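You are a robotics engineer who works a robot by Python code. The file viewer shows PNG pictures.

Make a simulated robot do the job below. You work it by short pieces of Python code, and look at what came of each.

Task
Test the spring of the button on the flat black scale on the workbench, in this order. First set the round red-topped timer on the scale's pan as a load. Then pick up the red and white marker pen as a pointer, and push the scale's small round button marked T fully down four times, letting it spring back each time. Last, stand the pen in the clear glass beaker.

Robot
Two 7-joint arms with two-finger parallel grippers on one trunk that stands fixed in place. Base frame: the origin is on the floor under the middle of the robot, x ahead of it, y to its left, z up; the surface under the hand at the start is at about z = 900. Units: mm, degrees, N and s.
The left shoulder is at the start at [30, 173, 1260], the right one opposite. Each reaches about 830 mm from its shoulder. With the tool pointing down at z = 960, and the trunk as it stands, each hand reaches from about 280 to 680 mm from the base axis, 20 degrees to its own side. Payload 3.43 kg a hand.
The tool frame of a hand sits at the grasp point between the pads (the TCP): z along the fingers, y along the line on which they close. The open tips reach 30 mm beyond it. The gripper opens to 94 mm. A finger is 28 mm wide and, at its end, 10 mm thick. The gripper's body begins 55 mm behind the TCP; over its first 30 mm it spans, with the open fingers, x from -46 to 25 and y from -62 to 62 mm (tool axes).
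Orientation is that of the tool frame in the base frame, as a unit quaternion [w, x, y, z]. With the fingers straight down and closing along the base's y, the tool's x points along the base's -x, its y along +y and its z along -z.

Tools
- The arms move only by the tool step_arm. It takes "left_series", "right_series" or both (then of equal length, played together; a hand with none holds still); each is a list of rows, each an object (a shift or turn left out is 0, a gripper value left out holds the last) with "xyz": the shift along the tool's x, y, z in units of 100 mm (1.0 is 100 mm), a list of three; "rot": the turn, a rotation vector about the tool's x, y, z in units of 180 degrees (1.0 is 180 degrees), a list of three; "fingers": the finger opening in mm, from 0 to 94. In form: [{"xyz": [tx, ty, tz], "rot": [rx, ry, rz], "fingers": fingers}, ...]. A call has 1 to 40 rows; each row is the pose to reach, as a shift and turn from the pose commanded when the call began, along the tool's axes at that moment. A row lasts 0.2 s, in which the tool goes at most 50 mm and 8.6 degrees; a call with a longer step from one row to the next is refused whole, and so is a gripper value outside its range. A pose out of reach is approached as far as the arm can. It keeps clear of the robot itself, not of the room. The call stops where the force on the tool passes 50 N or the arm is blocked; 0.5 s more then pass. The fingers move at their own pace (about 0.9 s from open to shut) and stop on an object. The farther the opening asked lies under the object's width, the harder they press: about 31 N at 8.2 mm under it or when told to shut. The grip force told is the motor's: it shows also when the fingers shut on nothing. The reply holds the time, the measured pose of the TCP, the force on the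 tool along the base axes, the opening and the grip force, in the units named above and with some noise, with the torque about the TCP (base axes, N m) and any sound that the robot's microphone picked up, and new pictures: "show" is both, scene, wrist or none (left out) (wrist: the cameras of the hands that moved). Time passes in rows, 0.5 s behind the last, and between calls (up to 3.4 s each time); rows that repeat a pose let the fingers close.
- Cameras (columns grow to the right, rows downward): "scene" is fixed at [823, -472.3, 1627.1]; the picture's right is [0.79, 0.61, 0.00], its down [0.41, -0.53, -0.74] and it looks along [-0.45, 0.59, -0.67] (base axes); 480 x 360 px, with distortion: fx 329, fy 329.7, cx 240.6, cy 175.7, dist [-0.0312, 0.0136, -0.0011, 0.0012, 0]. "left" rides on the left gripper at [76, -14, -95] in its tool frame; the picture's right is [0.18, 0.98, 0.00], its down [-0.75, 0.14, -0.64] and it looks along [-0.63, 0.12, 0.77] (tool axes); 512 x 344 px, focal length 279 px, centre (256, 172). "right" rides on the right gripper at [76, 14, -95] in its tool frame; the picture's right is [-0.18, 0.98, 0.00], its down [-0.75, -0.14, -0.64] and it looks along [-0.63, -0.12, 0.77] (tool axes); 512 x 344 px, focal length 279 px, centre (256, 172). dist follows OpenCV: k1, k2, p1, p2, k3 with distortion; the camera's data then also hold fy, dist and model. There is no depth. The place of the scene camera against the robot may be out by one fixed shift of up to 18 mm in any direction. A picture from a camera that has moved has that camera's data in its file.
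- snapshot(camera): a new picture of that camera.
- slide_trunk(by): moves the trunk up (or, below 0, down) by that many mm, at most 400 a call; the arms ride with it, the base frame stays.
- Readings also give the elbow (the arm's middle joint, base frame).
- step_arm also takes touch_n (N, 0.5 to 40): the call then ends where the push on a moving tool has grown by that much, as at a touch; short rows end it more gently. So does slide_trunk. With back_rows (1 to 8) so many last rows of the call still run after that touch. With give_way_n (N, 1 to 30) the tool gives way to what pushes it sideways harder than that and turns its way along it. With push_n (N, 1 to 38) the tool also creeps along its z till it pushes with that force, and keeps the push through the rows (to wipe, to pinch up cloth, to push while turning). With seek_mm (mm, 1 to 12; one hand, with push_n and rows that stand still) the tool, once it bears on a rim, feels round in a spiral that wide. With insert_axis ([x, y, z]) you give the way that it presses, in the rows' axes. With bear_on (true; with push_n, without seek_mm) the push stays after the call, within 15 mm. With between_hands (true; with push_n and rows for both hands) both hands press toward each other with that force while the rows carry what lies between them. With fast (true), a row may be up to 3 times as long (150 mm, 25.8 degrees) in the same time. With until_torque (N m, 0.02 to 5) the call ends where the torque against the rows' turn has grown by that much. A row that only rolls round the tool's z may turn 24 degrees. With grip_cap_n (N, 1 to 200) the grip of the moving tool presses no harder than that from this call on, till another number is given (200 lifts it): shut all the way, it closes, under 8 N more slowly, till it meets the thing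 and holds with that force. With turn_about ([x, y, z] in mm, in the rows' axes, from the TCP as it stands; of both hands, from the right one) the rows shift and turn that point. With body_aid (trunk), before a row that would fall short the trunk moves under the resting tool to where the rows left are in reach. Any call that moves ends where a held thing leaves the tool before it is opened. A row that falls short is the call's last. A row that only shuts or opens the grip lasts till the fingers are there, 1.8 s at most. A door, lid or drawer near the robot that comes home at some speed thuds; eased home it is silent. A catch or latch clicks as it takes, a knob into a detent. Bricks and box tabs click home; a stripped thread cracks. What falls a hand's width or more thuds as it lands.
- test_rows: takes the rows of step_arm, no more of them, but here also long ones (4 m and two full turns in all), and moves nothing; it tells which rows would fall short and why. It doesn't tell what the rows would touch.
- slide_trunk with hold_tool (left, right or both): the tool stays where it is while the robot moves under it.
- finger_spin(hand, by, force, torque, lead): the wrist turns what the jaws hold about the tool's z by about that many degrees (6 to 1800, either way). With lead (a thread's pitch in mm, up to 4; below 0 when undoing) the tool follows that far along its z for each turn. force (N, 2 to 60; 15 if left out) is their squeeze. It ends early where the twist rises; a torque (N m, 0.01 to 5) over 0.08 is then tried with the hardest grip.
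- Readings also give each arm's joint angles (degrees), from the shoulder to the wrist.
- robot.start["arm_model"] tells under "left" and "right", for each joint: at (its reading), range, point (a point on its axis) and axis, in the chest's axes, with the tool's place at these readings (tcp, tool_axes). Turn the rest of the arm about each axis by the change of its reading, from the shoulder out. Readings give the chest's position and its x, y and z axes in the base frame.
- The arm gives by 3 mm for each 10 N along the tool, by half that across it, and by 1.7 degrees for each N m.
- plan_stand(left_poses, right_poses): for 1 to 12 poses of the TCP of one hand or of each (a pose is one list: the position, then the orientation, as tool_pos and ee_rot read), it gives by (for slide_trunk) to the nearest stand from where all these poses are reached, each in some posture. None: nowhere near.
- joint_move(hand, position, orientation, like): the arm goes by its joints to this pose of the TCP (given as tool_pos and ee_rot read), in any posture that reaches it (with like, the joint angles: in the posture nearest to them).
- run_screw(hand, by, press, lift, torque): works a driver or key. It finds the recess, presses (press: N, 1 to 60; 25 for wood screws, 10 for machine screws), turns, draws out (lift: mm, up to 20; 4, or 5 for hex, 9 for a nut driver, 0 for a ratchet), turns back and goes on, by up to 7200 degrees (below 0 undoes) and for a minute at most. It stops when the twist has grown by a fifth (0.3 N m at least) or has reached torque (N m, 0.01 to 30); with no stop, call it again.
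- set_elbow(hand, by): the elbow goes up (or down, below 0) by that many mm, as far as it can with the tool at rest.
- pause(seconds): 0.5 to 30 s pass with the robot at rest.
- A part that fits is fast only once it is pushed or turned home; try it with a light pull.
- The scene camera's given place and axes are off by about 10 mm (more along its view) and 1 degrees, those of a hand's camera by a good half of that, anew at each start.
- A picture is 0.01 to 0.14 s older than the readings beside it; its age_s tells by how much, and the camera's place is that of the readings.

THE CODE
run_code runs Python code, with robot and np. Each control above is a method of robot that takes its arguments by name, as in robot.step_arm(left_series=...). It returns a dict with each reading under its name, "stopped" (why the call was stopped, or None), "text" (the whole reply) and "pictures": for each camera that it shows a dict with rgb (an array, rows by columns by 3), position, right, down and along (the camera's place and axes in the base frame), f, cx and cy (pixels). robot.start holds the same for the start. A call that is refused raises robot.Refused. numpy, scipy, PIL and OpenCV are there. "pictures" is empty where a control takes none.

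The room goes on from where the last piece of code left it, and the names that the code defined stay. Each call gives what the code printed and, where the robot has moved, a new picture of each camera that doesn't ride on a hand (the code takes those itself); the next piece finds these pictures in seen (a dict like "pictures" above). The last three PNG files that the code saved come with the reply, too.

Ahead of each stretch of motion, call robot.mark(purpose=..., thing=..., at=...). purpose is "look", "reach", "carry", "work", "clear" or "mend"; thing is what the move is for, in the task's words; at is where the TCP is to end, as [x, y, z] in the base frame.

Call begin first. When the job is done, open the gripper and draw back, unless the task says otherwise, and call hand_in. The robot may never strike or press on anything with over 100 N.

Request:
begin()

```text
The code runs in /workdir/runs/start0.
clock: 0.0
left_tool_pos: [449.5, 206.4, 1268.8]
left_ee_rot: [0.0, 0.0, 1.0, -0.001]
left_ft_force: [-0.1, -0.4, 0.3]
left_moment: [-0.01, 0.0, 0.03]
left_opening: 93.9
left_finger_force: 0.0
left_joint angles: [-6.5, 18.1, -1.2, 94.8, -20.9, 70.3, 13.0]
left_elbow: [163.5, 258.1, 1543.1]
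right_tool_pos: [455.0, -208.7, 1262.9]
right_ee_rot: [0.0, 0.001, 1.0, 0.0]
right_ft_force: [0.4, -0.7, -0.6]
right_moment: [-0.02, 0.01, 0.0]
right_opening: 94.0
right_finger_force: 0.1
right_joint angles: [-0.4, 19.5, 6.0, 93.8, -23.3, 70.6, 14.8]
right_elbow: [172.2, -270.7, 1538.2]
trunk travel left (down, up): [-377.0, 33.0]
chest position: [0.4, 0.6, 1260.7]
chest axes: [[1.0, -0.0004, 0.0], [0.0004, 1.0, 0.0], [0.0, 0.0, 1.0]]
at 0 s; pictures: scene
```

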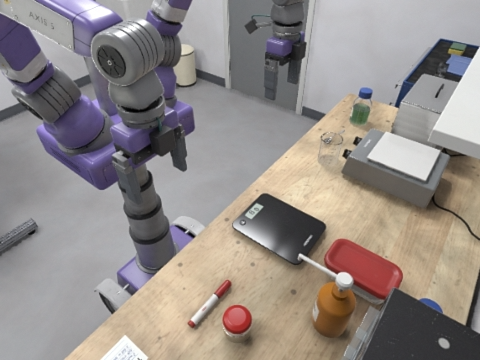

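```python
from PIL import Image
import cv2
print(robot.start.keys())
print(robot.start['arm_model'])
P={}
for c in ['scene','left','right']:
    r=robot.snapshot(camera=c)
    p=r['pictures'][c]; P[c]=p
    print(c,{k:v for k,v in p.items() if k!='rgb'})
    im=Image.fromarray(p['rgb']); im=im.resize((im.width*3,im.height*3),Image.LANCZOS); im.save(c+'0.png')
```

```text
dict_keys(['stopped', 'text', 'clock', 'left_tool_pos', 'left_ee_rot', 'left_ft_force', 'left_moment', 'left_opening', 'left_finger_force', 'left_joint angles', 'left_elbow', 'right_tool_pos', 'right_ee_rot', 'right_ft_force', 'right_moment', 'right_opening', 'right_finger_force', 'right_joint angles', 'right_elbow', 'trunk travel left (down, up)', 'chest position', 'chest axes', 'pictures', 'arm_model'])
{'left': {'at': [-6.53, 18.14, -1.2, 94.81, -20.86, 70.28, 13.02], 'range': [[-129.0, 129.0], [-84.0, 118.0], [-147.0, 147.0], [2.0, 147.0], [-164.0, 164.0], [-115.0, 115.0], [-172.0, 172.0]], 'point': [[30.0, 119.2, -148.5], [30.0, 173.4, 0.0], [59.9, 201.7, 87.5], [163.3, 261.1, 282.4], [264.4, 250.7, 281.5], [450.0, 207.7, 213.2], [450.0, 207.7, 143.2]], 'axis': [[0.0, 0.3429, 0.9394], [0.1136, 0.9333, -0.3407], [-0.3093, -0.2926, -0.9048], [0.0938, 0.9375, -0.3352], [-0.9171, 0.2124, 0.3374], [0.2256, 0.9742, 0.0], [0.0, 0.0, 1.0]], 'slides': [False, False, False, False, False, False, False], 'tcp': [450.0, 207.7, 8.2], 'tool_axes': [[-1.0, 0.0003, 0.0], [0.0003, 1.0, 0.0], [0.0, 0.0, -1.0]]}, 'right': {'at': [-0.41, 19.48, 6.05, 93.85, -23.32, 70.61, 14.8], 'range': [[-129.0, 129.0], [-84.0, 118.0], [-147.0, 147.0], [2.0, 147.0], [-164.0, 164.0], [-115.0, 115.0], [-172.0, 172.0]], 'point': [[30.0, -119.2, -148.5], [30.0, -173.4, 0.0], [62.3, -204.5, 85.7], [170.7, -269.2, 276.1], [271.7, -257.2, 275.2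], [456.3, -208.6, 208.1], [456.3, -208.6, 138.1]], 'axis': [[0.0, 0.3429, -0.9394], [-0.0071, 0.9393, 0.3429], [0.3334, -0.3211, 0.8864], [-0.1064, 0.9214, 0.3737], [0.9123, 0.24, -0.3319], [-0.2543, 0.9671, 0.0004], [-0.0001, 0.0004, -1.0]], 'slides': [False, False, False, False, False, False, False], 'tcp': [456.3, -208.5, 3.1], 'tool_axes': [[-1.0, 0.0013, 0.0001], [0.0013, 1.0, 0.0004], [-0.0001, 0.0004, -1.0]]}}
scene {'position': array([ 823. , -472.3, 1627.1]), 'right': array([0.7904, 0.6126, 0.    ]), 'down': array([ 0.4105, -0.5296, -0.7423]), 'along': array([-0.4547,  0.5867, -0.6701]), 'f': 329.0, 'cx': 240.6, 'cy': 175.7, 'fy': 329.7, 'dist': array([-0.0312,  0.0136, -0.0011,  0.0012,  0.    ]), 'model': 'radial', 'age_s': 0.064}
left {'position': array([ 372.7,  193.3, 1361.7]), 'right': array([-1.863e-01,  9.825e-01,  2.000e-04]), 'down': array([0.7524, 0.1425, 0.6431]), 'along': array([ 0.6318,  0.1199, -0.7657]), 'f': 278.6, 'cx': 256.0, 'cy': 172.0, 'age_s': 0.026}
right {'position': array([ 379.1, -193.3, 1358.4]), 'right': array([ 1.862e-01,  9.825e-01, -7.000e-04]), 'down': array([ 0.7538, -0.1424,  0.6414]), 'along': array([ 0.6301, -0.12  , -0.7671]), 'f': 278.6, 'cx': 256.0, 'cy': 172.0, 'age_s': 0.031}
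at 0 s; pictures: scene0.png, left0.png, right0.png
```

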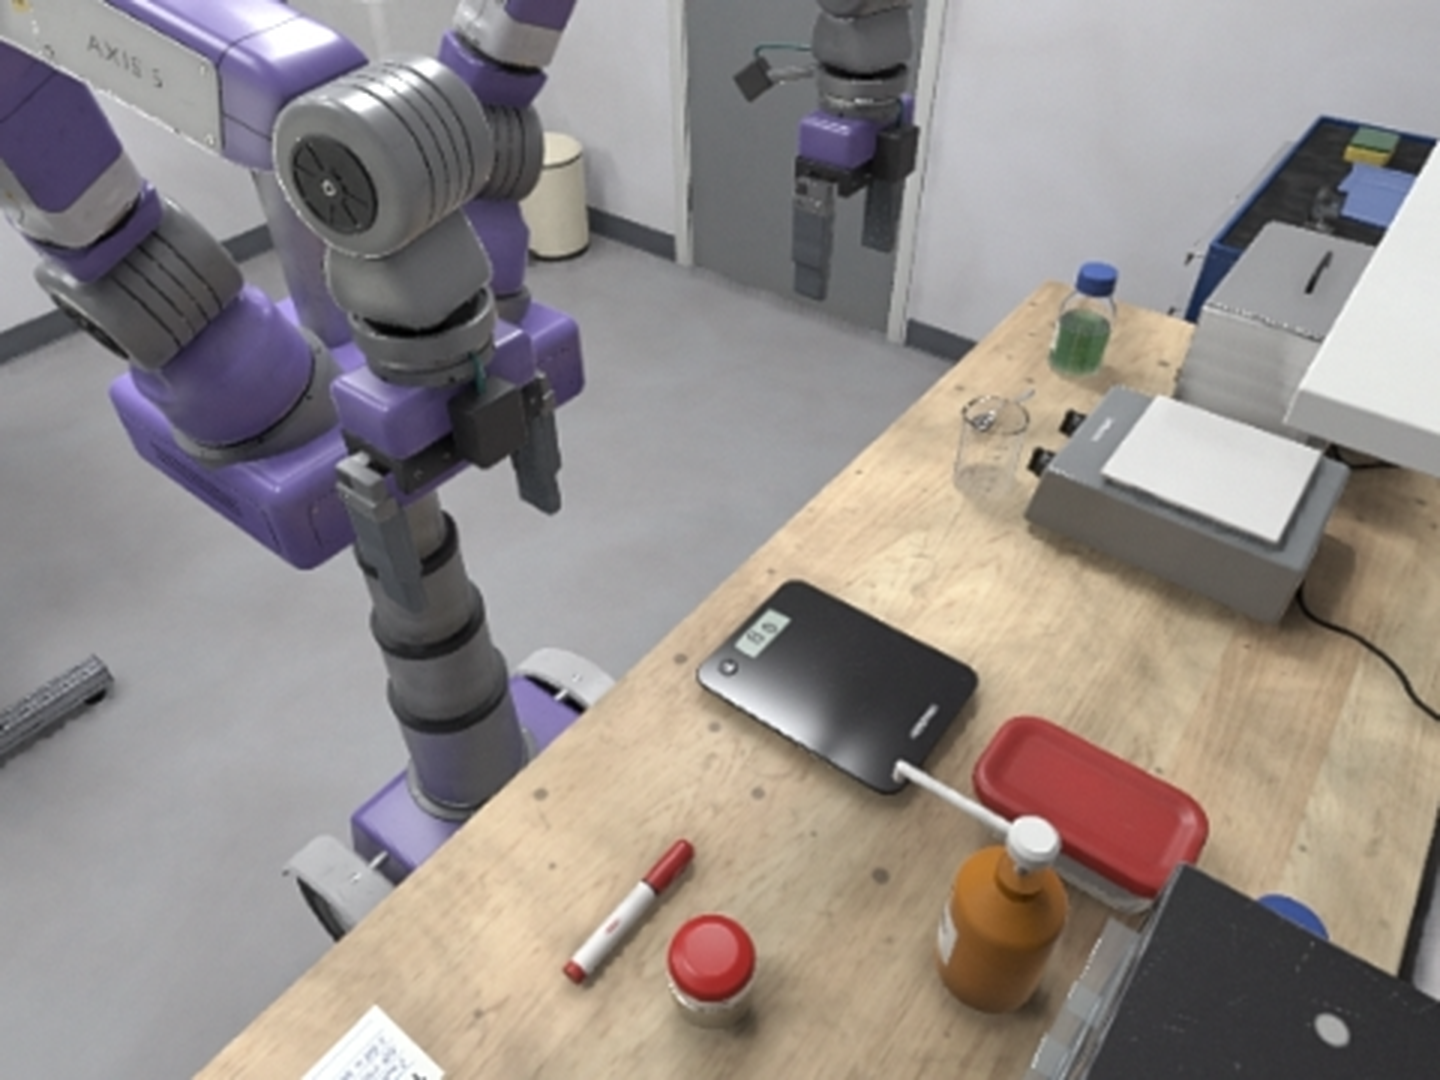

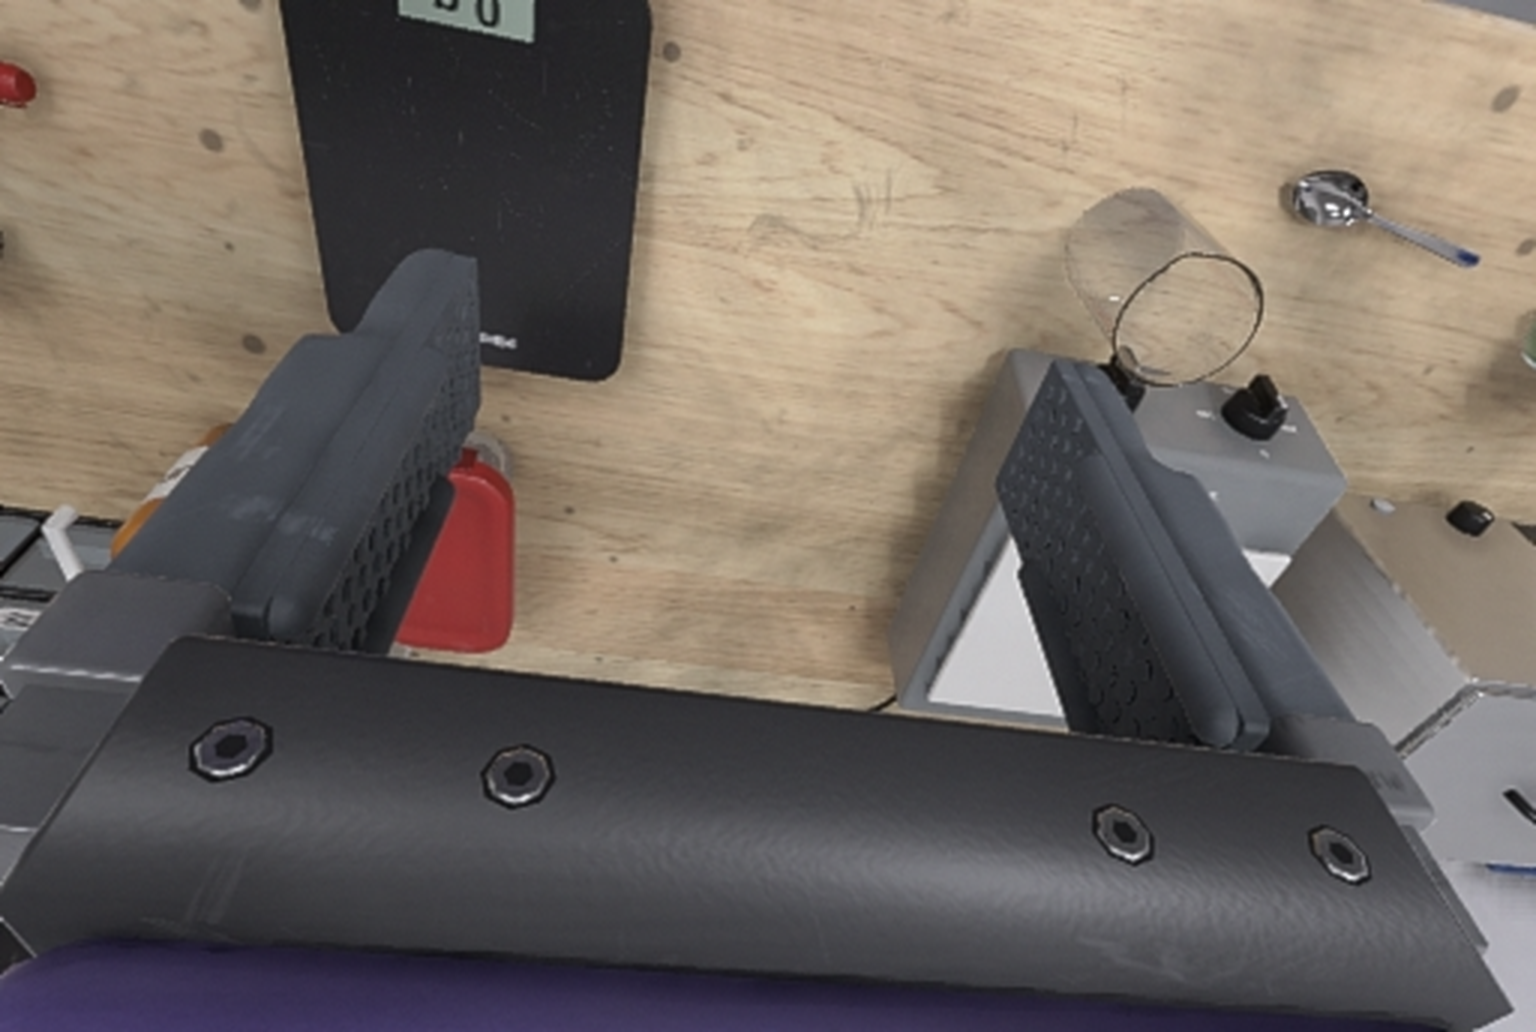

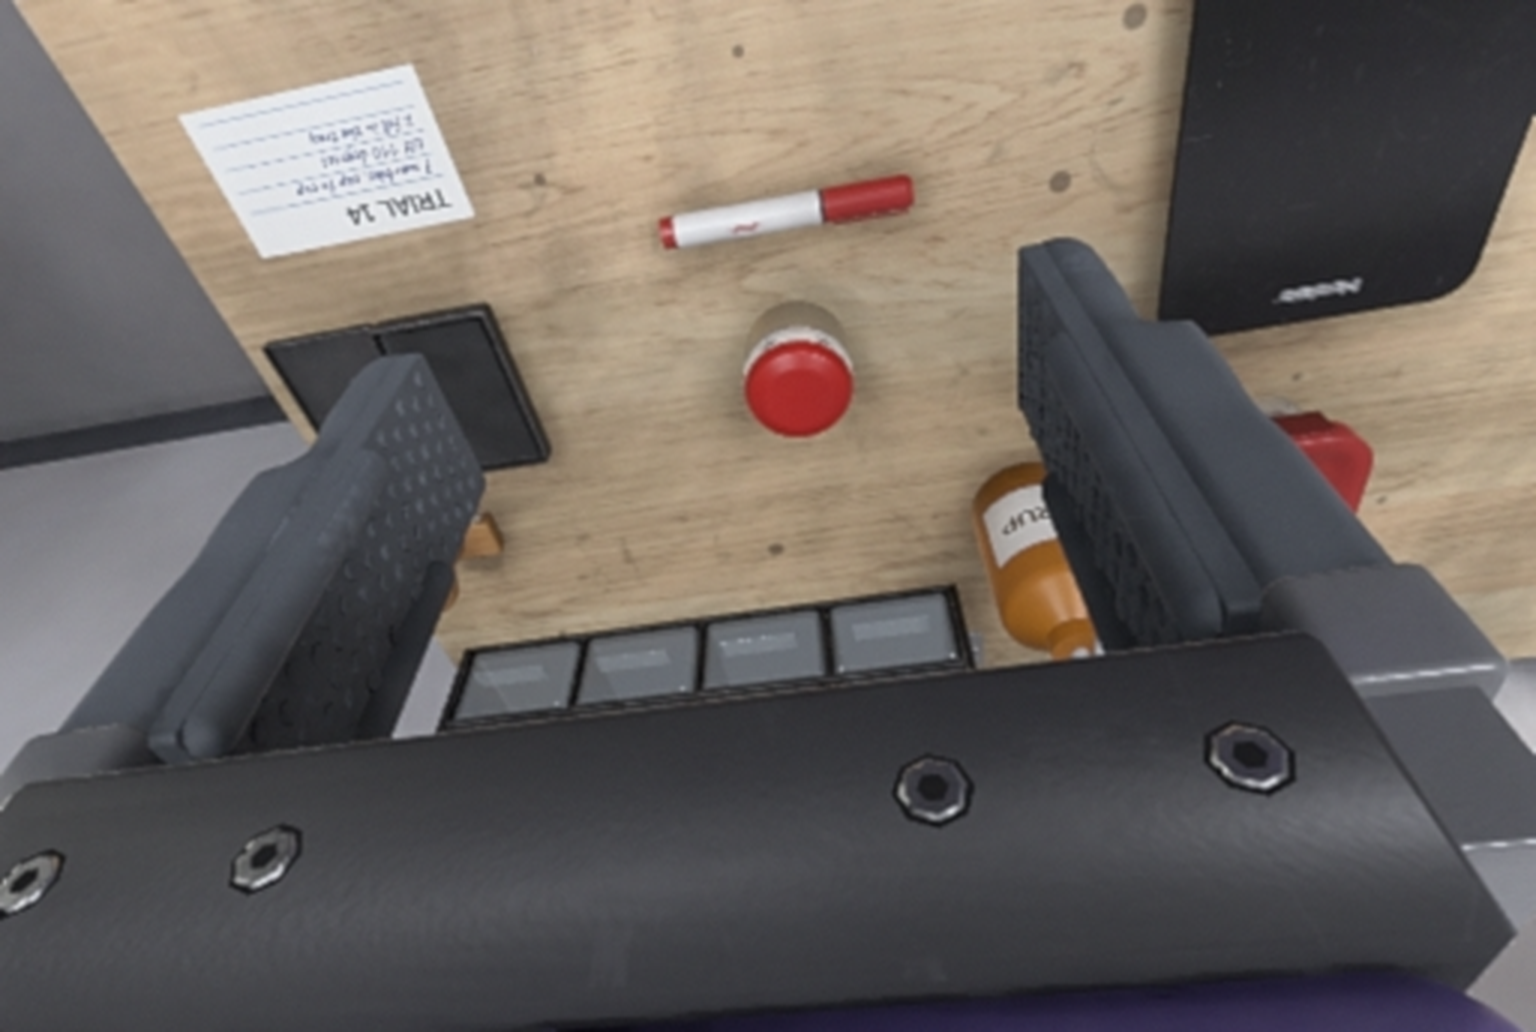

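```python
from scipy.spatial.transform import Rotation as Ro
np.set_printoptions(precision=1,suppress=True)
def ray(p,u,v):
    if 'dist' in p:
        K=np.array([[p['f'],0,p['cx']],[0,p['fy'],p['cy']],[0,0,1]])
        x,y=cv2.undistortPoints(np.array([[[u,v]]],float),K,p['dist'])[0,0]
    else:
        x=(u-p['cx'])/p['f'];y=(v-p['cy'])/p['f']
    d=p['along']+x*p['right']+y*p['down']
    return np.array(p['position'],float),d/np.linalg.norm(d)
def onz(p,u,v,z):
    o,d=ray(p,u,v); return o+d*(z-o[2])/d[2]
def proj(p,X):
    d=np.array(X,float)-p['position']; x=d@p['right']/(d@p['along']); y=d@p['down']/(d@p['along'])
    if 'dist' in p:
        k1,k2,p1,p2,k3=p['dist']; r2=x*x+y*y; s=1+k1*r2+k2*r2*r2
        x,y=x*s+2*p1*x*y+p2*(r2+2*x*x),y*s+p1*(r2+2*y*y)+2*p2*x*y
    return np.array([p['cx']+p['f']*x,p['cy']+p.get('fy',p['f'])*y])
def tri(*obs):
    A=np.zeros((3,3));b=np.zeros(3);rs=[ray(*o) for o in obs]
    for o,d in rs:
        M=np.eye(3)-np.outer(d,d);A+=M;b+=M@o
    X=np.linalg.solve(A,b)
    return X,[round(float(np.linalg.norm(np.cross(X-o,d))),1) for o,d in rs]
def t3(u,v): return ((u+.5)/3-.5,(v+.5)/3-.5)
def crop(p,u0,v0,u1,v1,s,name):
    im=Image.fromarray(p['rgb']).crop((u0,v0,u1,v1)); im=im.resize((im.width*s,im.height*s),Image.BICUBIC); im.save(name)
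S,L,R=P['scene'],P['left'],P['right']
for n,a,b in [('pen cap end',(686,848),(912,190)),('pen tail',(572,974),(661,233)),('timer top',(711,953),(798,390)),('knot1',(758,793),(1060,181)),('knot2',(714,727),(1134,16)),('knot3',(541,794),None),('knot5',(477,1013),(539,180))]:
    if b: print(n,tri((S,*t3(*a)),(R,*t3(*b))),onz(S,*t3(*a),900),onz(R,*t3(*b),900))
for n,a,b in [('knot1',(758,793),(211,139)),('knot4',(880,876),(254,343)),('knot6',(772,584),(672,51)),('beaker rim',(995,414),(1188,319)),('beaker bottom',(982,483),(1126,243)),('spoon',(983,421),(1330,198))]:
    print(n,tri((S,*t3(*a)),(L,*t3(*b))),onz(S,*t3(*a),900),onz(L,*t3(*b),900))
print(tri((R,*t3(1060,181)),(L,*t3(211,139))))
for a in [(729,667),(692,678),(793,574),(983,678),(890,798)]:
    print(a,onz(S,*t3(*a),920))
crop(S,220,180,340,280,10,'a.png');crop(S,175,265,275,355,10,'b.png');crop(R,205,40,325,160,9,'c.png')
```

```text
pen cap end (array([ 543. , -151.7,  895.5]), [6.2, 6.2]) [ 542.9 -159.8  900. ] [ 544.3 -146.6  900. ]
pen tail (array([ 541.7, -288.2,  897.3]), [2.3, 2.3]) [ 541.6 -290.9  900. ] [ 541.9 -285.7  900. ]
timer top (array([ 626.9, -227.5,  944.5]), [3.9, 3.9]) [ 612.6 -215.5  900. ] [ 655.9 -227.4  900. ]
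knot1 (array([555.8, -71. , 889.7]), [5.5, 5.5]) [558.6 -82.4 900. ] [554.3 -68.4 900. ]
knot2 (array([482.5, -38.6, 889.2]), [6.0, 6.0]) [486.7 -51.4 900. ] [482.4 -36.3 900. ]
knot5 (array([ 503.8, -348.8,  887.3]), [3.0, 3.0]) [ 507.5 -353.3  900. ] [ 502.  -342.1  900. ]
knot1 (array([556.6, -75.9, 890.1]), [2.1, 2.1]) [558.6 -82.4 900. ] [554.4 -69.1 900. ]
knot4 (array([679.9, -77.8, 890.2]), [2.2, 2.2]) [680.2 -84.5 900. ] [675.4 -71.1 900. ]
knot6 (array([445.2, 145. , 904.6]), [28.9, 28.9]) [422.6 127.4 900. ] [468.8 163.1 900. ]
beaker rim (array([515. , 423. , 990.9]), [4.1, 4.1]) [469.9 544.2 900. ] [553.9 484.4 900. ]
beaker bottom (array([517. , 427.6, 889.9]), [4.4, 4.4]) [519.5 409.8 900. ] [517.2 426.3 900. ]
spoon (array([469.2, 515.9, 907.2]), [3.3, 3.3]) [464.7 521.3 900. ] [473.  524.4 900. ]
(array([554.1, -68.6, 900.8]), [0.0, 0.0])
(729, 667) [465.1  -1.1 920. ]
(692, 678) [446.2 -32.2 920. ]
(793, 574) [442.2 135.6 920. ]
(983, 678) [657.3 131.  920. ]
(890, 798) [654.6 -30.5 920. ]
at 0 s; pictures: a.png, b.png, c.png
```

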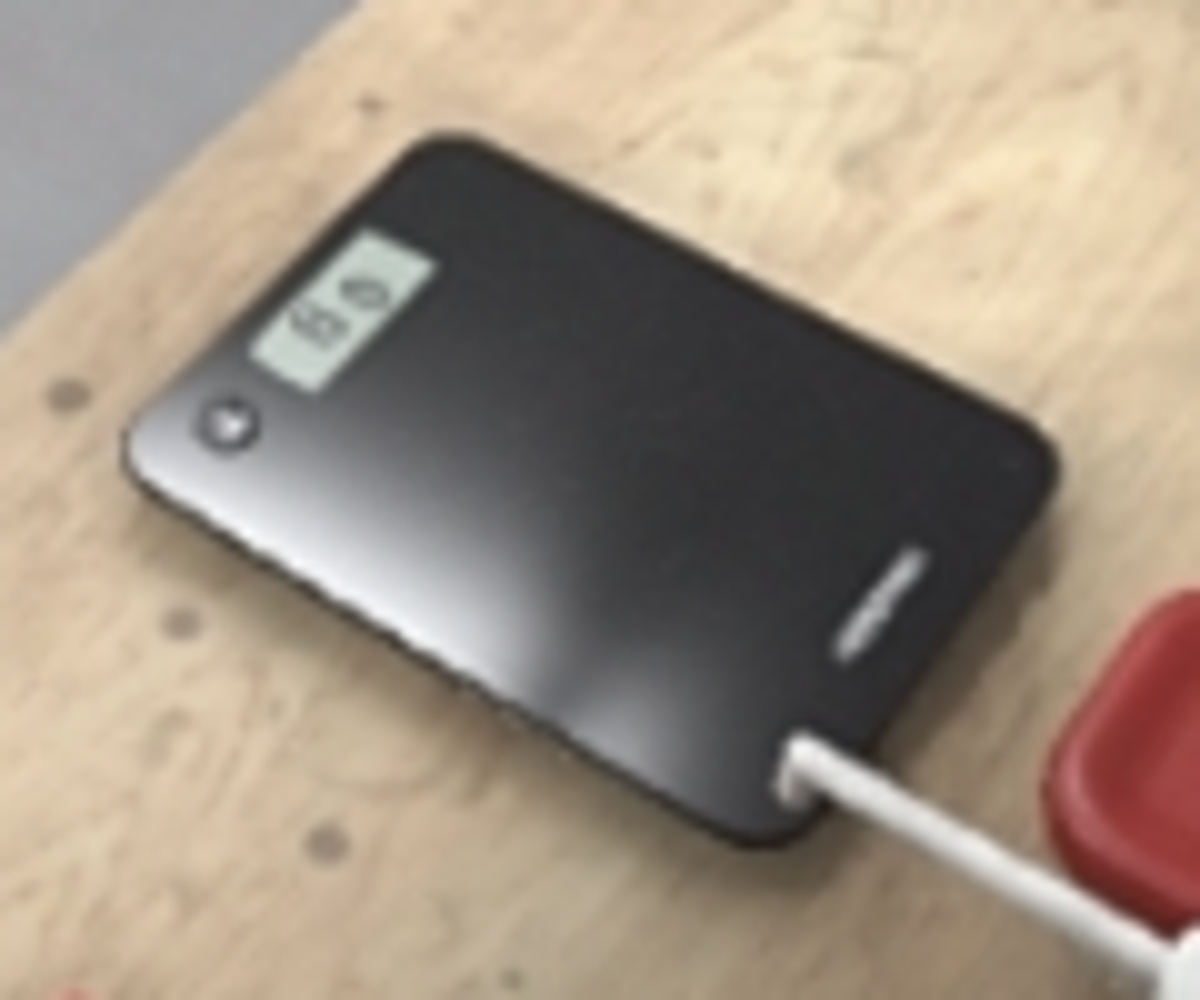

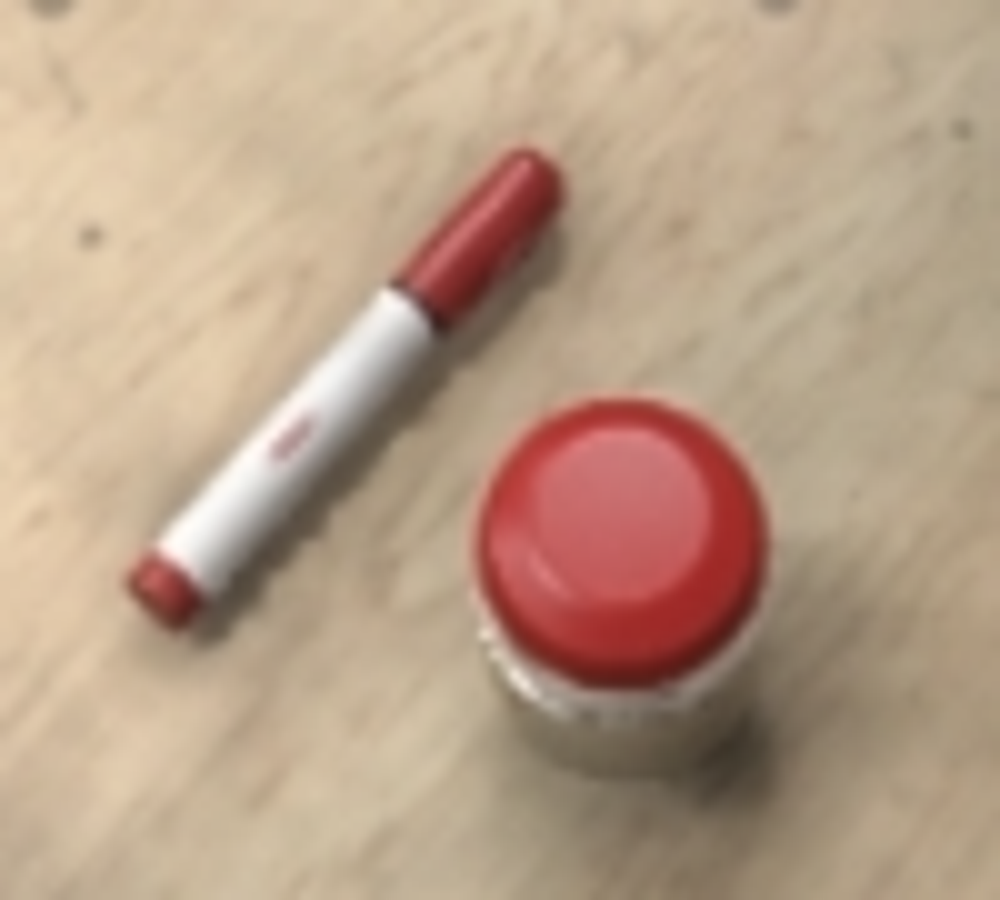

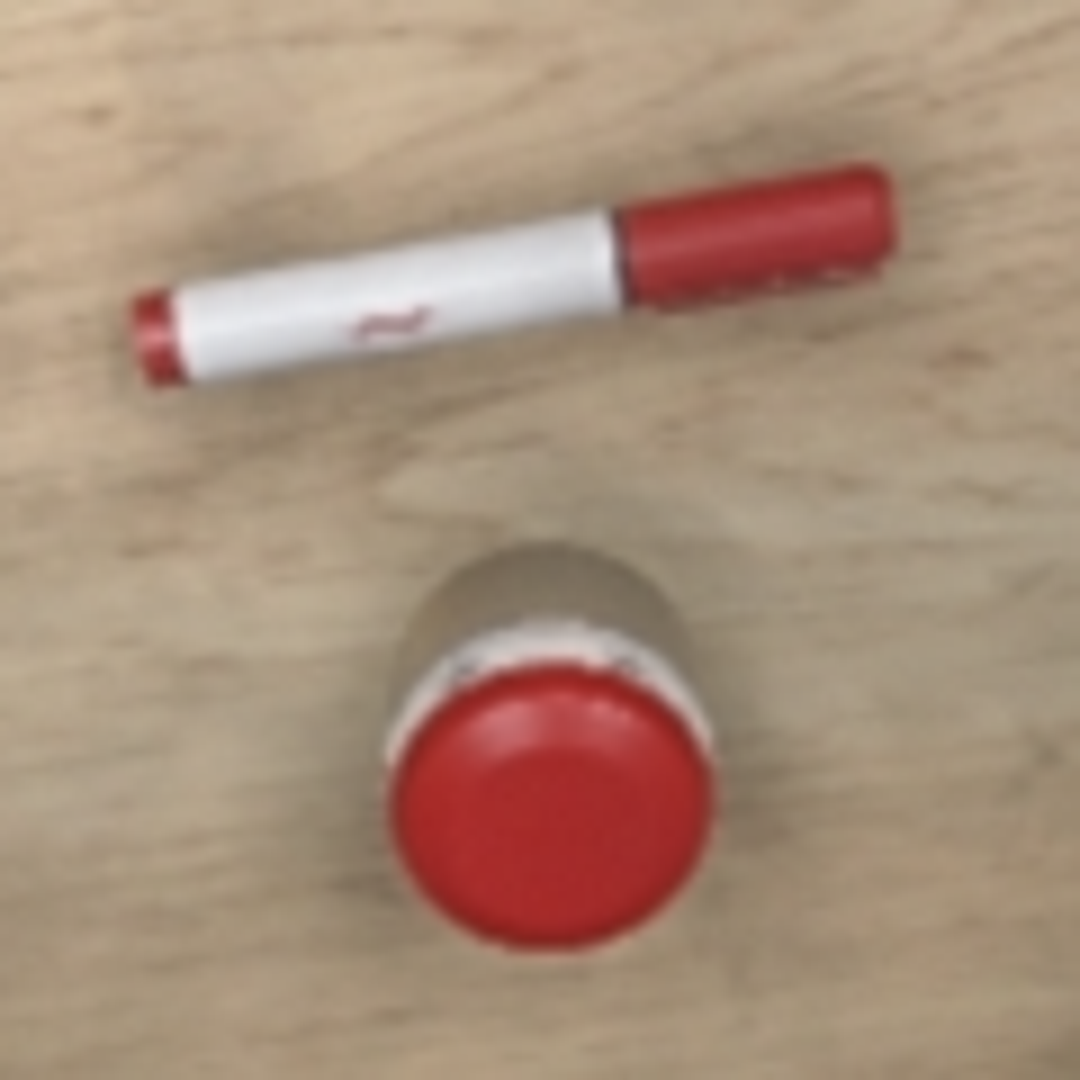

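```python
from scipy.optimize import least_squares
pairs=[((758,793),R,(1060,181),900),((714,727),R,(1134,16),900),((477,1013),R,(539,180),900),((880,876),L,(254,343),900),((758,793),L,(211,139),900),
((686,848),R,(912,190),909),((572,974),R,(661,233),909),((995,414),L,(1188,319),None),((982,483),L,(1126,243),901),((814,834),L,(229,246),900),((552,866),R,(738,51),900),((900,766),L,(50,527),None)]
def adj(p,x):
    q=dict(p);Rm=Ro.from_rotvec(np.radians(x[3:])).as_matrix()
    q['position']=p['position']+x[:3]
    for k in ['right','down','along']: q[k]=Rm@p[k]
    return q
def res(x):
    q=adj(S,x);r=list(x[:3]/12)+list(x[3:]/1)
    for a,c,b,z in pairs:
        X=onz(c,*t3(*b),z) if z else tri((q,*t3(*a)),(c,*t3(*b)))[0]
        r+=list(proj(q,X)-t3(*a))
    return r
f=least_squares(res,np.zeros(6),loss='soft_l1');print(f.x,np.array(f.fun));SX=f.x;S2=adj(S,SX)
print('nozzle',tri((S2,*t3(900,766)),(L,*t3(50,527))))
print('rim',tri((S2,*t3(995,414)),(L,*t3(1188,319))))
print('timer top',tri((S2,175+62.3-.5,265+51.3-.5),(R,205+552/9-.5,40+830/9-.5)))
print('logo',tri((S2,220+88-.5,180+60.5-.5),(R,*t3(1320,292))))
print('lcd corner',tri((S2,220+44-.5,180+26.5-.5),(L,*t3(533,42))))
for z in (915,920,925,930):print('button',onz(S2,220+22.8-.5,180+42.2-.5,z))
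for z in (990,1000,1010): print('rim',[onz(L,*t3(*a),z) for a in [(1188,319),(1113,335),(1263,300),(1205,253),(1170,386)]])
print('timer base near edge',onz(R,205+545/9-.5,40+540/9-.5,900),[onz(R,205+u/9-.5,40+805/9-.5,950) for u in (388,716)])
for z in (1200,1300,1400): print('shelf',onz(S2,*t3(1297,388),z))
print('bottle base',onz(S2,*t3(985,960),900),'pump',onz(S2,*t3(1034,838),1090))
for a in [(692,678),(793,574),(983,678),(890,798)]: print(a,onz(S2,*t3(*a),922))
```

```text
[-1.2  8.5  4.9  0.1  0.2 -0.2] [-0.1  0.7  0.4  0.1  0.2 -0.2  0.2 -0.   0.4  0.   0.   0.2 -0.3 -0.4
  0.1  0.2  0.7 -1.  -1.1  0.7 -0.3  0.2 -0.1  0.3 -0.2  0.   0.1 -0.4
  0.3 -0. ]
nozzle (array([ 680.2,  -85.1, 1070.2]), [0.5, 0.5])
rim (array([ 515. ,  421.7, 1001. ]), [1.0, 1.0])
timer top (array([ 623.7, -222.7,  960.4]), [0.7, 0.7])
logo (array([634.8,  69.5, 920.9]), [0.5, 0.5])
lcd corner (array([472.2,  99.8, 920.4]), [0.8, 0.8])
button [455.7  17.5 915. ]
button [458.2  14.2 920. ]
button [460.8  10.8 925. ]
button [463.3   7.4 930. ]
rim [array([518.5, 427.6, 990. ]), array([533.3, 395.7, 990. ]), array([502.8, 457.8, 990. ]), array([486.6, 418.7, 990. ]), array([554.8, 437.4, 990. ])]
rim [array([ 514.6,  421.3, 1000. ]), array([ 529. ,  390.3, 1000. ]), array([ 499.3,  450.7, 1000. ]), array([ 483.6,  412.6, 1000. ]), array([ 549.9,  430.8, 1000. ])]
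rim [array([ 510.7,  415. , 1010. ]), array([ 524.6,  384.8, 1010. ]), array([ 495.8,  443.6, 1010. ]), array([ 480.5,  406.6, 1010. ]), array([ 545. ,  424.3, 1010. ])]
timer base near edge [ 595.  -218.3  900. ] [array([ 618.6, -253.5,  950. ]), array([ 630.1, -192.9,  950. ])]
shelf [ 784.6  320.2 1200. ]
shelf [ 793.2  138.7 1300. ]
shelf [ 801.9  -42.7 1400. ]
bottle base [774.6 -82.6 900. ] pump [ 776.3  -94.7 1090. ]
(692, 678) [441.6 -18.7 922. ]
(793, 574) [438.1 150.4 922. ]
(983, 678) [654.8 144.5 922. ]
(890, 798) [651.6 -18.1 922. ]
at 0 s; pictures: none, as the robot has not moved
```

```python
from scipy.spatial.transform import Slerp, RotationSpline
from scipy.interpolate import CubicSpline, PchipInterpolator
def q2R(q): return Ro.from_quat([q[1],q[2],q[3],q[0]])
def R2q(r): x,y,z,w=r.as_quat(); return [float(w),float(x),float(y),float(z)]
DOWN=q2R([0,0,1,0])
def Rz(a): return Ro.from_euler('z',a,degrees=True)
def Rx(a): return Ro.from_euler('x',a,degrees=True)
def pose(p,r): return [float(v) for v in p]+R2q(r)
LEAN=33
Rg=Rx(-LEAN)*Rz(-90)*DOWN
def Rup(az): return Rz(az-90)*Rx(90)*Rg
print(Rg.as_matrix().T.round(2).tolist(),Rup(50).as_matrix().T.round(2).tolist())
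tests={'timer':pose([624,-223,942],Rz(-45)*DOWN),'scale':pose([570,66,963],Rz(-45)*DOWN),'scale up':pose([570,66,1040],Rz(-45)*DOWN),'pen':pose([542,-158,934],Rg),
'press':pose([447,-3,1055],Rup(50)),'beakerhi':pose([503,407,1155],Rup(52)),'beakerlo':pose([503,407,1035],Rup(52))}
for k,v in tests.items():
    r=robot.plan_stand(right_poses=[v]);print(k,r['text'])
print(robot.plan_stand(right_poses=list(tests.values()))['text'])
print(robot.snapshot(camera='right')['text'])
M=robot.start['arm_model']['right']
def fk(q,ch=np.array([0.4,0.6,1260.7])):
    Rm=np.eye(3);t=np.zeros(3);pts=[]
    for i in range(7):
        a=np.array(M['axis'][i]);p=np.array(M['point'][i]);pts.append(Rm@p+t+ch)
        Ri=Ro.from_rotvec(a/np.linalg.norm(a)*np.radians(q[i]-M['at'][i])).as_matrix()
        t=t+Rm@(p-Ri@p);Rm=Rm@Ri
    return Rm@np.array(M['tcp'])+t+ch,Ro.from_matrix(Rm@np.array(M['tool_axes']).T),pts
def ik(p,r,q0):
    def rs(q):
        a,b,_=fk(q);return np.r_[a-p,(b*r.inv()).as_rotvec()*300,(q-q0)*0.02]
    lo,hi=np.array(M['range']).T
    f=least_squares(rs,np.clip(q0,lo+.01,hi-.01),bounds=(lo,hi));return f.x,np.linalg.norm(f.fun[:6])
q=np.array(M['at']);p0,r0,_=fk(q)
for k,v in tests.items():
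    p1=np.array(v[:3]);r1=q2R(v[3:]);sl=Slerp([0,1],Ro.concatenate([r0,r1]))
    for s in np.linspace(0.1,1,10): q,e=ik(p0+(p1-p0)*s,sl(s),q)
    p0,r0=p1,r1;pts=fk(q)[2];print(k,q,round(e,1),pts[3],pts[5])
```

```text
[[-0.0, 0.84, -0.54], [1.0, 0.0, -0.0], [0.0, -0.54, -0.84]] [[0.35, 0.42, 0.84], [0.77, -0.64, 0.0], [0.54, 0.64, -0.54]]
timer by: None
scale by: -100.0
scale up by: 0.0
pen by: -100.0
press by: 0.0
beakerhi by: None
beakerlo by: 0.0
by: None
taken
timer [  6.8  79.1  -4.3  40.5 -18.3  59.   46.8] 0.0 [ 351.1 -220.3 1271.1] [ 623.9 -223.  1147. ]
scale [-21.6  84.   -4.9  46.9 -16.5  57.5  75.7] 0.0 [ 333.1  -62.9 1299.1] [ 569.9   66.  1168. ]
scale up [-23.9  75.   -4.4  51.1 -16.   62.8  76. ] 0.0 [ 324.5  -69.9 1350.7] [ 569.9   66.  1245. ]
pen [-27.2  83.  -35.4  69.9 -20.3  48.8 122.3] 0.0 [ 327.6  -54.9 1315.3] [ 541.9  -46.3 1105.9]
press [ 25.8  52.1  28.8 131.  -19.3 -30.2 129.7] 0.0 [ 284.  -329.8 1388.1] [ 336.5 -134.6 1166.7]
beakerhi [-38.8  78.6  21.   58.4  86.8 -17.1  63. ] 0.1 [ 273.8   15.8 1362.8] [ 397.1  271.5 1266.6]
beakerlo [-34.9  93.3  23.8  52.7  53.9 -16.2  87.9] 0.0 [ 284.9   27.4 1279.6] [ 397.1  271.6 1146.7]
at 0 s; pictures: scene
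```

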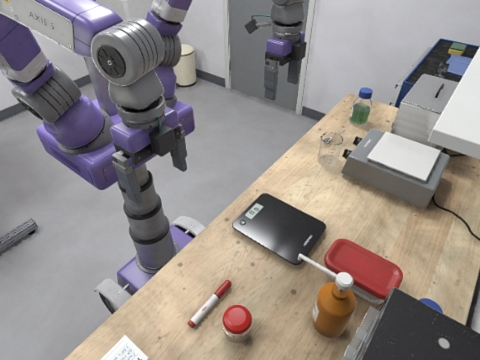

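```python
st=robot.start
CMD={h:(np.array(st[h+'_tool_pos'],float),q2R(st[h+'_ee_rot'])) for h in ('left','right')}
def rel(h,p,r,f=None):
    p0,r0=CMD[h]
    d={'xyz':(r0.inv().apply(np.array(p,float)-p0)/100).tolist(),'rot':((r0.inv()*r).as_rotvec()/np.pi).tolist()}
    if f is not None:d['fingers']=float(f)
    return d
for yaw in (0,):
    rr=Rz(yaw)*DOWN
    print(robot.test_rows(right_series=[rel('right',p,rr) for p in ([615,-223,1050],[624,-223,942],[615,-215,1010],[565,64,1010],[565,64,963],[565,64,1050])])['text'])
print(robot.test_rows(left_series=[rel('left',p,r) for p,r in (([520,-60,1100],Rg),([542,-140,934],Rg))])['text'])
M=robot.start['arm_model']['left']
for az,az2 in ((0,30),(20,40),(30,50),(40,60)):
  tests={'pen':pose([542,-145,934],Rg),'up':pose([520,-100,1080],Rg),'press':pose([442,10,1055],Rup(az)),'beakerhi':pose([500,412,1155],Rup(az2)),'beakerlo':pose([500,412,1035],Rup(az2))}
  q=np.array(M['at']);p0,r0,_=fk(q)
  for k,v in tests.items():
    p1=np.array(v[:3]);r1=q2R(v[3:]);sl=Slerp([0,1],Ro.concatenate([r0,r1]))
    for s in np.linspace(0.1,1,10): q,e=ik(p0+(p1-p0)*s,sl(s),q)
    p0,r0=p1,r1;pts=fk(q)[2];print(az,k,q,round(e,1),pts[3],pts[5],robot.plan_stand(left_poses=[v])['text'])
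```

```text
every row is in reach
every row is in reach
0 pen [  0.5  88.2  32.3  59.7 -33.2  37.1 -61.9] 0.0 [ 353.7  152.2 1247.3] [ 542.   -33.3 1105.9] by: -100.0
0 up [  4.6  64.2  35.4  81.6 -30.   40.1 -54.8] 0.0 [ 334.   216.7 1366.7] [ 520.    11.7 1251.9] by: 0.0
0 press [ -27.7   55.2   -0.8  134.7 -143.6   66.7  -16.1] 0.0 [ 283.   102.9 1451.3] [ 270.1   10.  1166.7] by: 0.0
0 beakerhi [   3.3   23.9  -23.8  123.9 -163.9   33.3  -18.4] 0.0 [ 189.8  292.7 1517.1] [ 351.1  326.  1266.7] by: 0.0
0 beakerlo [  56.8   47.6   32.9  119.9 -164.    55.5  -48.4] 0.0 [ 187.9  434.1 1373.6] [ 351.1  326.  1146.7] by: 0.0
20 pen [  0.5  88.2  32.3  59.7 -33.2  37.1 -61.9] 0.0 [ 353.7  152.2 1247.3] [ 542.   -33.3 1105.9] by: -100.0
20 up [  4.6  64.2  35.4  81.6 -30.   40.1 -54.8] 0.0 [ 334.   216.7 1366.7] [ 520.    11.7 1251.9] by: 0.0
20 press [ -40.6   59.4   -5.4  125.5 -115.3   63.2  -13.8] 0.0 [ 256.9   41.7 1451.4] [ 280.4  -48.8 1166.7] by: 0.0
20 beakerhi [  -7.8   27.8  -32.   122.5 -146.2   35.2  -21.6] 0.0 [ 208.5  262.1 1517.1] [ 368.3  301.5 1266.7] by: 0.0
20 beakerlo [   4.6   46.8  -24.6  118.5 -157.6   48.    -5.6] 0.0 [ 285.6  275.  1433.5] [ 368.3  301.5 1146.7] by: 0.0
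30 pen [  0.5  88.2  32.3  59.7 -33.2  37.1 -61.9] 0.0 [ 353.7  152.2 1247.3] [ 542.   -33.3 1105.9] by: -100.0
30 up [  4.6  64.2  35.4  81.6 -30.   40.1 -54.8] 0.0 [ 334.   216.7 1366.7] [ 520.    11.7 1251.9] by: 0.0
30 press [ -43.3   61.5   -6.   119.4 -101.8   63.4  -16.6] 0.0 [ 251.5   25.3 1445.7] [ 293.1  -76.  1166.7] by: 0.0
30 beakerhi [ -12.3   31.2  -33.4  119.4 -127.4   37.9  -28.5] 0.0 [ 222.6  242.9 1512.8] [ 389.5  280.3 1266.7] by: 0.0
30 beakerlo [  -0.4   49.5  -26.3  115.5 -140.9   46.8   -8.7] 0.0 [ 296.3  250.4 1430. ] [ 389.5  280.3 1146.7] by: 0.0
40 pen [  0.5  88.2  32.3  59.7 -33.2  37.1 -61.9] 0.0 [ 353.7  152.2 1247.3] [ 542.   -33.3 1105.9] by: -100.0
40 up [  4.6  64.2  35.4  81.6 -30.   40.1 -54.8] 0.0 [ 334.   216.7 1366.7] [ 520.    11.7 1251.9] by: 0.0
40 press [-43.9  63.7  -5.5 112.7 -89.8  65.9 -20. ] 0.0 [ 252.4   16.  1436.7] [ 310.3 -100.5 1166.7] by: 0.0
40 beakerhi [ -13.5   34.3  -31.8  114.9 -110.    42.5  -35.6] 0.0 [ 235.5  231.5 1505.3] [ 414.   263.1 1266.7] by: 0.0
40 beakerlo [  -4.1   52.2  -27.3  111.  -123.4   46.   -14.2] 0.0 [ 305.   230.1 1423.9] [ 414.   263.1 1146.7] by: 0.0
at 0 s; pictures: scene
```

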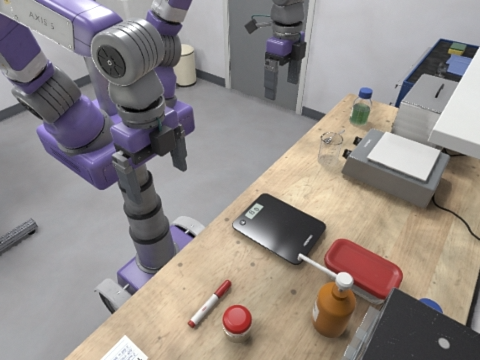

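```python
LAST={}
def path(h,wps,v=42,w=7.5,fingers=None,nmin=2):
    """smooth path through waypoints [(p,R)] -> list of (p,R,f)"""
    p0,r0=CMD[h]
    ps=np.array([p0]+[np.array(a[0],float) for a in wps]);rs=Ro.concatenate([r0]+[a[1] for a in wps])
    d=[max(np.linalg.norm(ps[i+1]-ps[i])/v,np.degrees((rs[i].inv()*rs[i+1]).magnitude())/w,1e-3) for i in range(len(wps))]
    t=np.r_[0,np.cumsum(d)];sp=PchipInterpolator(t,ps);sl=Slerp(t,rs)
    n=max(nmin,int(np.ceil(t[-1])))
    while True:
        k=np.arange(n)+.5;vel=np.minimum(1,np.minimum(k,n-k)/2.2);s=np.clip(np.cumsum(vel)/vel.sum()*t[-1],0,t[-1])
        pp=np.vstack([p0,sp(s)]);rr=Ro.concatenate([r0,sl(s)])
        if np.linalg.norm(np.diff(pp,axis=0),axis=1).max()<=min(49,v*1.15) and np.degrees((rr[:-1].inv()*rr[1:]).magnitude()).max()<=min(8.4,w*1.12):break
        n+=1
    return [(pp[i+1],rr[i+1],fingers) for i in range(n)]
def rows(h,pl): return [rel(h,*a) for a in pl]
def run(left=None,right=None,verbose=True,**kw):
    global LAST
    a={}
    if left and right:
        n=max(len(left),len(right));left=left+[left[-1]]*(n-len(left));right=right+[right[-1]]*(n-len(right))
    if left:a['left_series']=rows('left',left)
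    if right:a['right_series']=rows('right',right)
    r=robot.step_arm(**a,**kw);LAST=r
    for h,pl in (('left',left),('right',right)):
        if pl:
            CMD[h]=(np.array(pl[-1][0],float),pl[-1][1]) if not r['stopped'] else (np.array(r[h+'_tool_pos'],float),q2R(r[h+'_ee_rot']))
    if verbose:print(r['text'])
    return r
def save(p,name,s=3):
    im=Image.fromarray(p['rgb']);im.resize((im.width*s,im.height*s),Image.LANCZOS).save(name)
robot.mark(purpose='reach',thing='round red-topped timer',at=[624,-223,942])
r=run(right=path('right',[([585,-220,1120],DOWN),([622,-223,1020],DOWN)]),show='wrist')
R1=r['pictures']['right'];save(R1,'a.png')
```

```text
clock: 2.2
left_tool_pos: [449.5, 206.4, 1268.8]
left_ee_rot: [0.0, 0.0, 1.0, -0.001]
left_ft_force: [-0.3, 0.0, 0.5]
left_moment: [0.02, 0.01, 0.01]
left_opening: 93.9
left_finger_force: 0.0
left_joint angles: [-6.5, 18.2, -1.2, 94.8, -20.9, 70.3, 13.0]
left_elbow: [163.5, 258.1, 1543.1]
right_tool_pos: [621.5, -223.8, 1019.2]
right_ee_rot: [-0.001, 0.001, 1.0, 0.0]
right_ft_force: [-0.8, 1.2, 0.0]
right_moment: [0.0, 0.02, -0.02]
right_opening: 94.0
right_finger_force: 0.1
right_joint angles: [6.7, 68.6, 2.4, 48.0, -24.9, 63.6, 5.4]
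right_elbow: [338.0, -235.2, 1326.3]
right joints allow a turn about the tool's z of: [180.0, -190.0]
trunk travel left (down, up): [-377.0, 33.0]
chest position: [0.4, 0.6, 1260.7]
chest axes: [[1.0, 0.0, 0.0], [0.0, 1.0, 0.0], [0.0, 0.0, 1.0]]
at 2 s; pictures: scene, a.png
```

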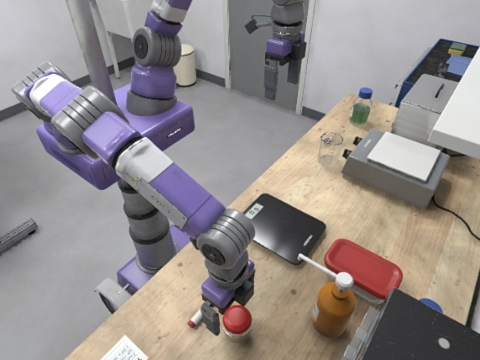

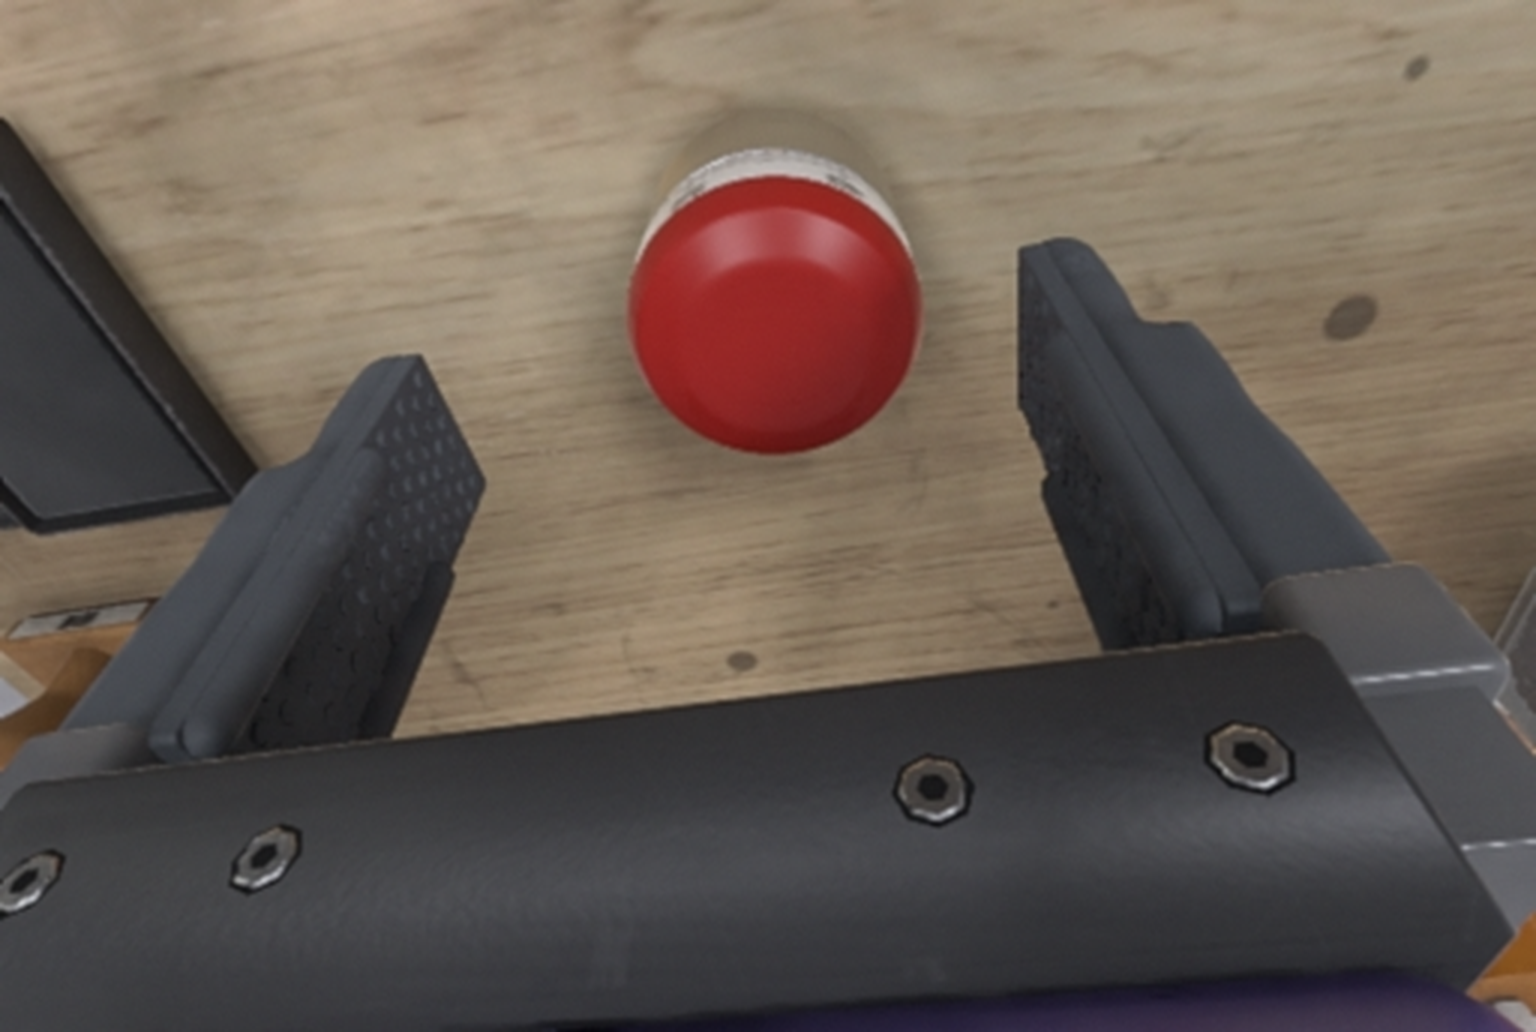

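```python
print('top',tri((R1,*t3(776,345)),(R,205+552/9-.5,40+830/9-.5),(S2,175+62.3-.5,265+51.3-.5)))
print([onz(R1,*t3(*a),948) for a in [(628,310),(923,305),(776,175),(776,455)]], onz(R1,*t3(772,105),900))
print('knot',tri((R1,*t3(741,661)),(R,*t3(776,549))),tri((R1,*t3(1350,317)),(L,*t3(254,343))),onz(R1,*t3(1350,317),900))
def toolcam(p,pos,quat):
    r=q2R(quat).inv();q=dict(p);q['position']=r.apply(p['position']-np.array(pos))
    for k in ['right','down','along']:q[k]=r.apply(p[k])
    return q
Rt=toolcam(R1,r['right_tool_pos'],r['right_ee_rot']);Lt=toolcam(L,st['left_tool_pos'],st['left_ee_rot'])
print(Rt['position'],Lt['position'])
def ony(p,u,v,y):
    o,d=ray(p,u,v);return o+d*(y-o[1])/d[1]
for a,y in [((419,354),-47),((486,484),-47),((1019,249),47),((1019,405),47)]:print('R',ony(Rt,*t3(*a),y),onz(Rt,*t3(*a),30))
for a,y in [((476,259),-47),((480,410),-47),((1057,362),47),((996,488),47)]:print('L',ony(Lt,*t3(*a),y),onz(Lt,*t3(*a),30))
```

```text
top (array([ 624.4, -222.8,  961.7]), [1.5, 1.6, 0.3])
[array([ 619.3, -253.5,  948. ]), array([ 629.8, -191.4,  948. ]), array([ 597.6, -217.4,  948. ]), array([ 662.5, -229.2,  948. ])] [ 596.7 -217.9  900. ]
knot (array([ 777.4, -263.4,  911. ]), [0.6, 0.6]) (array([677.1, -71.2, 900.6]), [1.7, 1.7]) [679.5 -70.2 900. ]
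[ 75.8  14.5 -94.1] [ 76.8 -13.3 -92.9]
R [ 25.7 -47.   15.5] [ 19.1 -55.1  30. ]
R [  1.  -47.   15.7] [ -8.7 -55.   30. ]
R [11.1 47.  47.7] [19.2 43.  30. ]
R [-20.7  47.   46.7] [-9.3 43.1 30. ]
L [ 18.  -47.   29.1] [ 17.6 -47.2  30. ]
L [ -8.8 -47.   28.2] [-10.1 -47.5  30. ]
L [17.3 47.  30. ] [17.3 47.  30. ]
L [-10.5  47.   30.9] [-9.8 46.6 30. ]
at 2 s; pictures: none, as the robot has not moved
```

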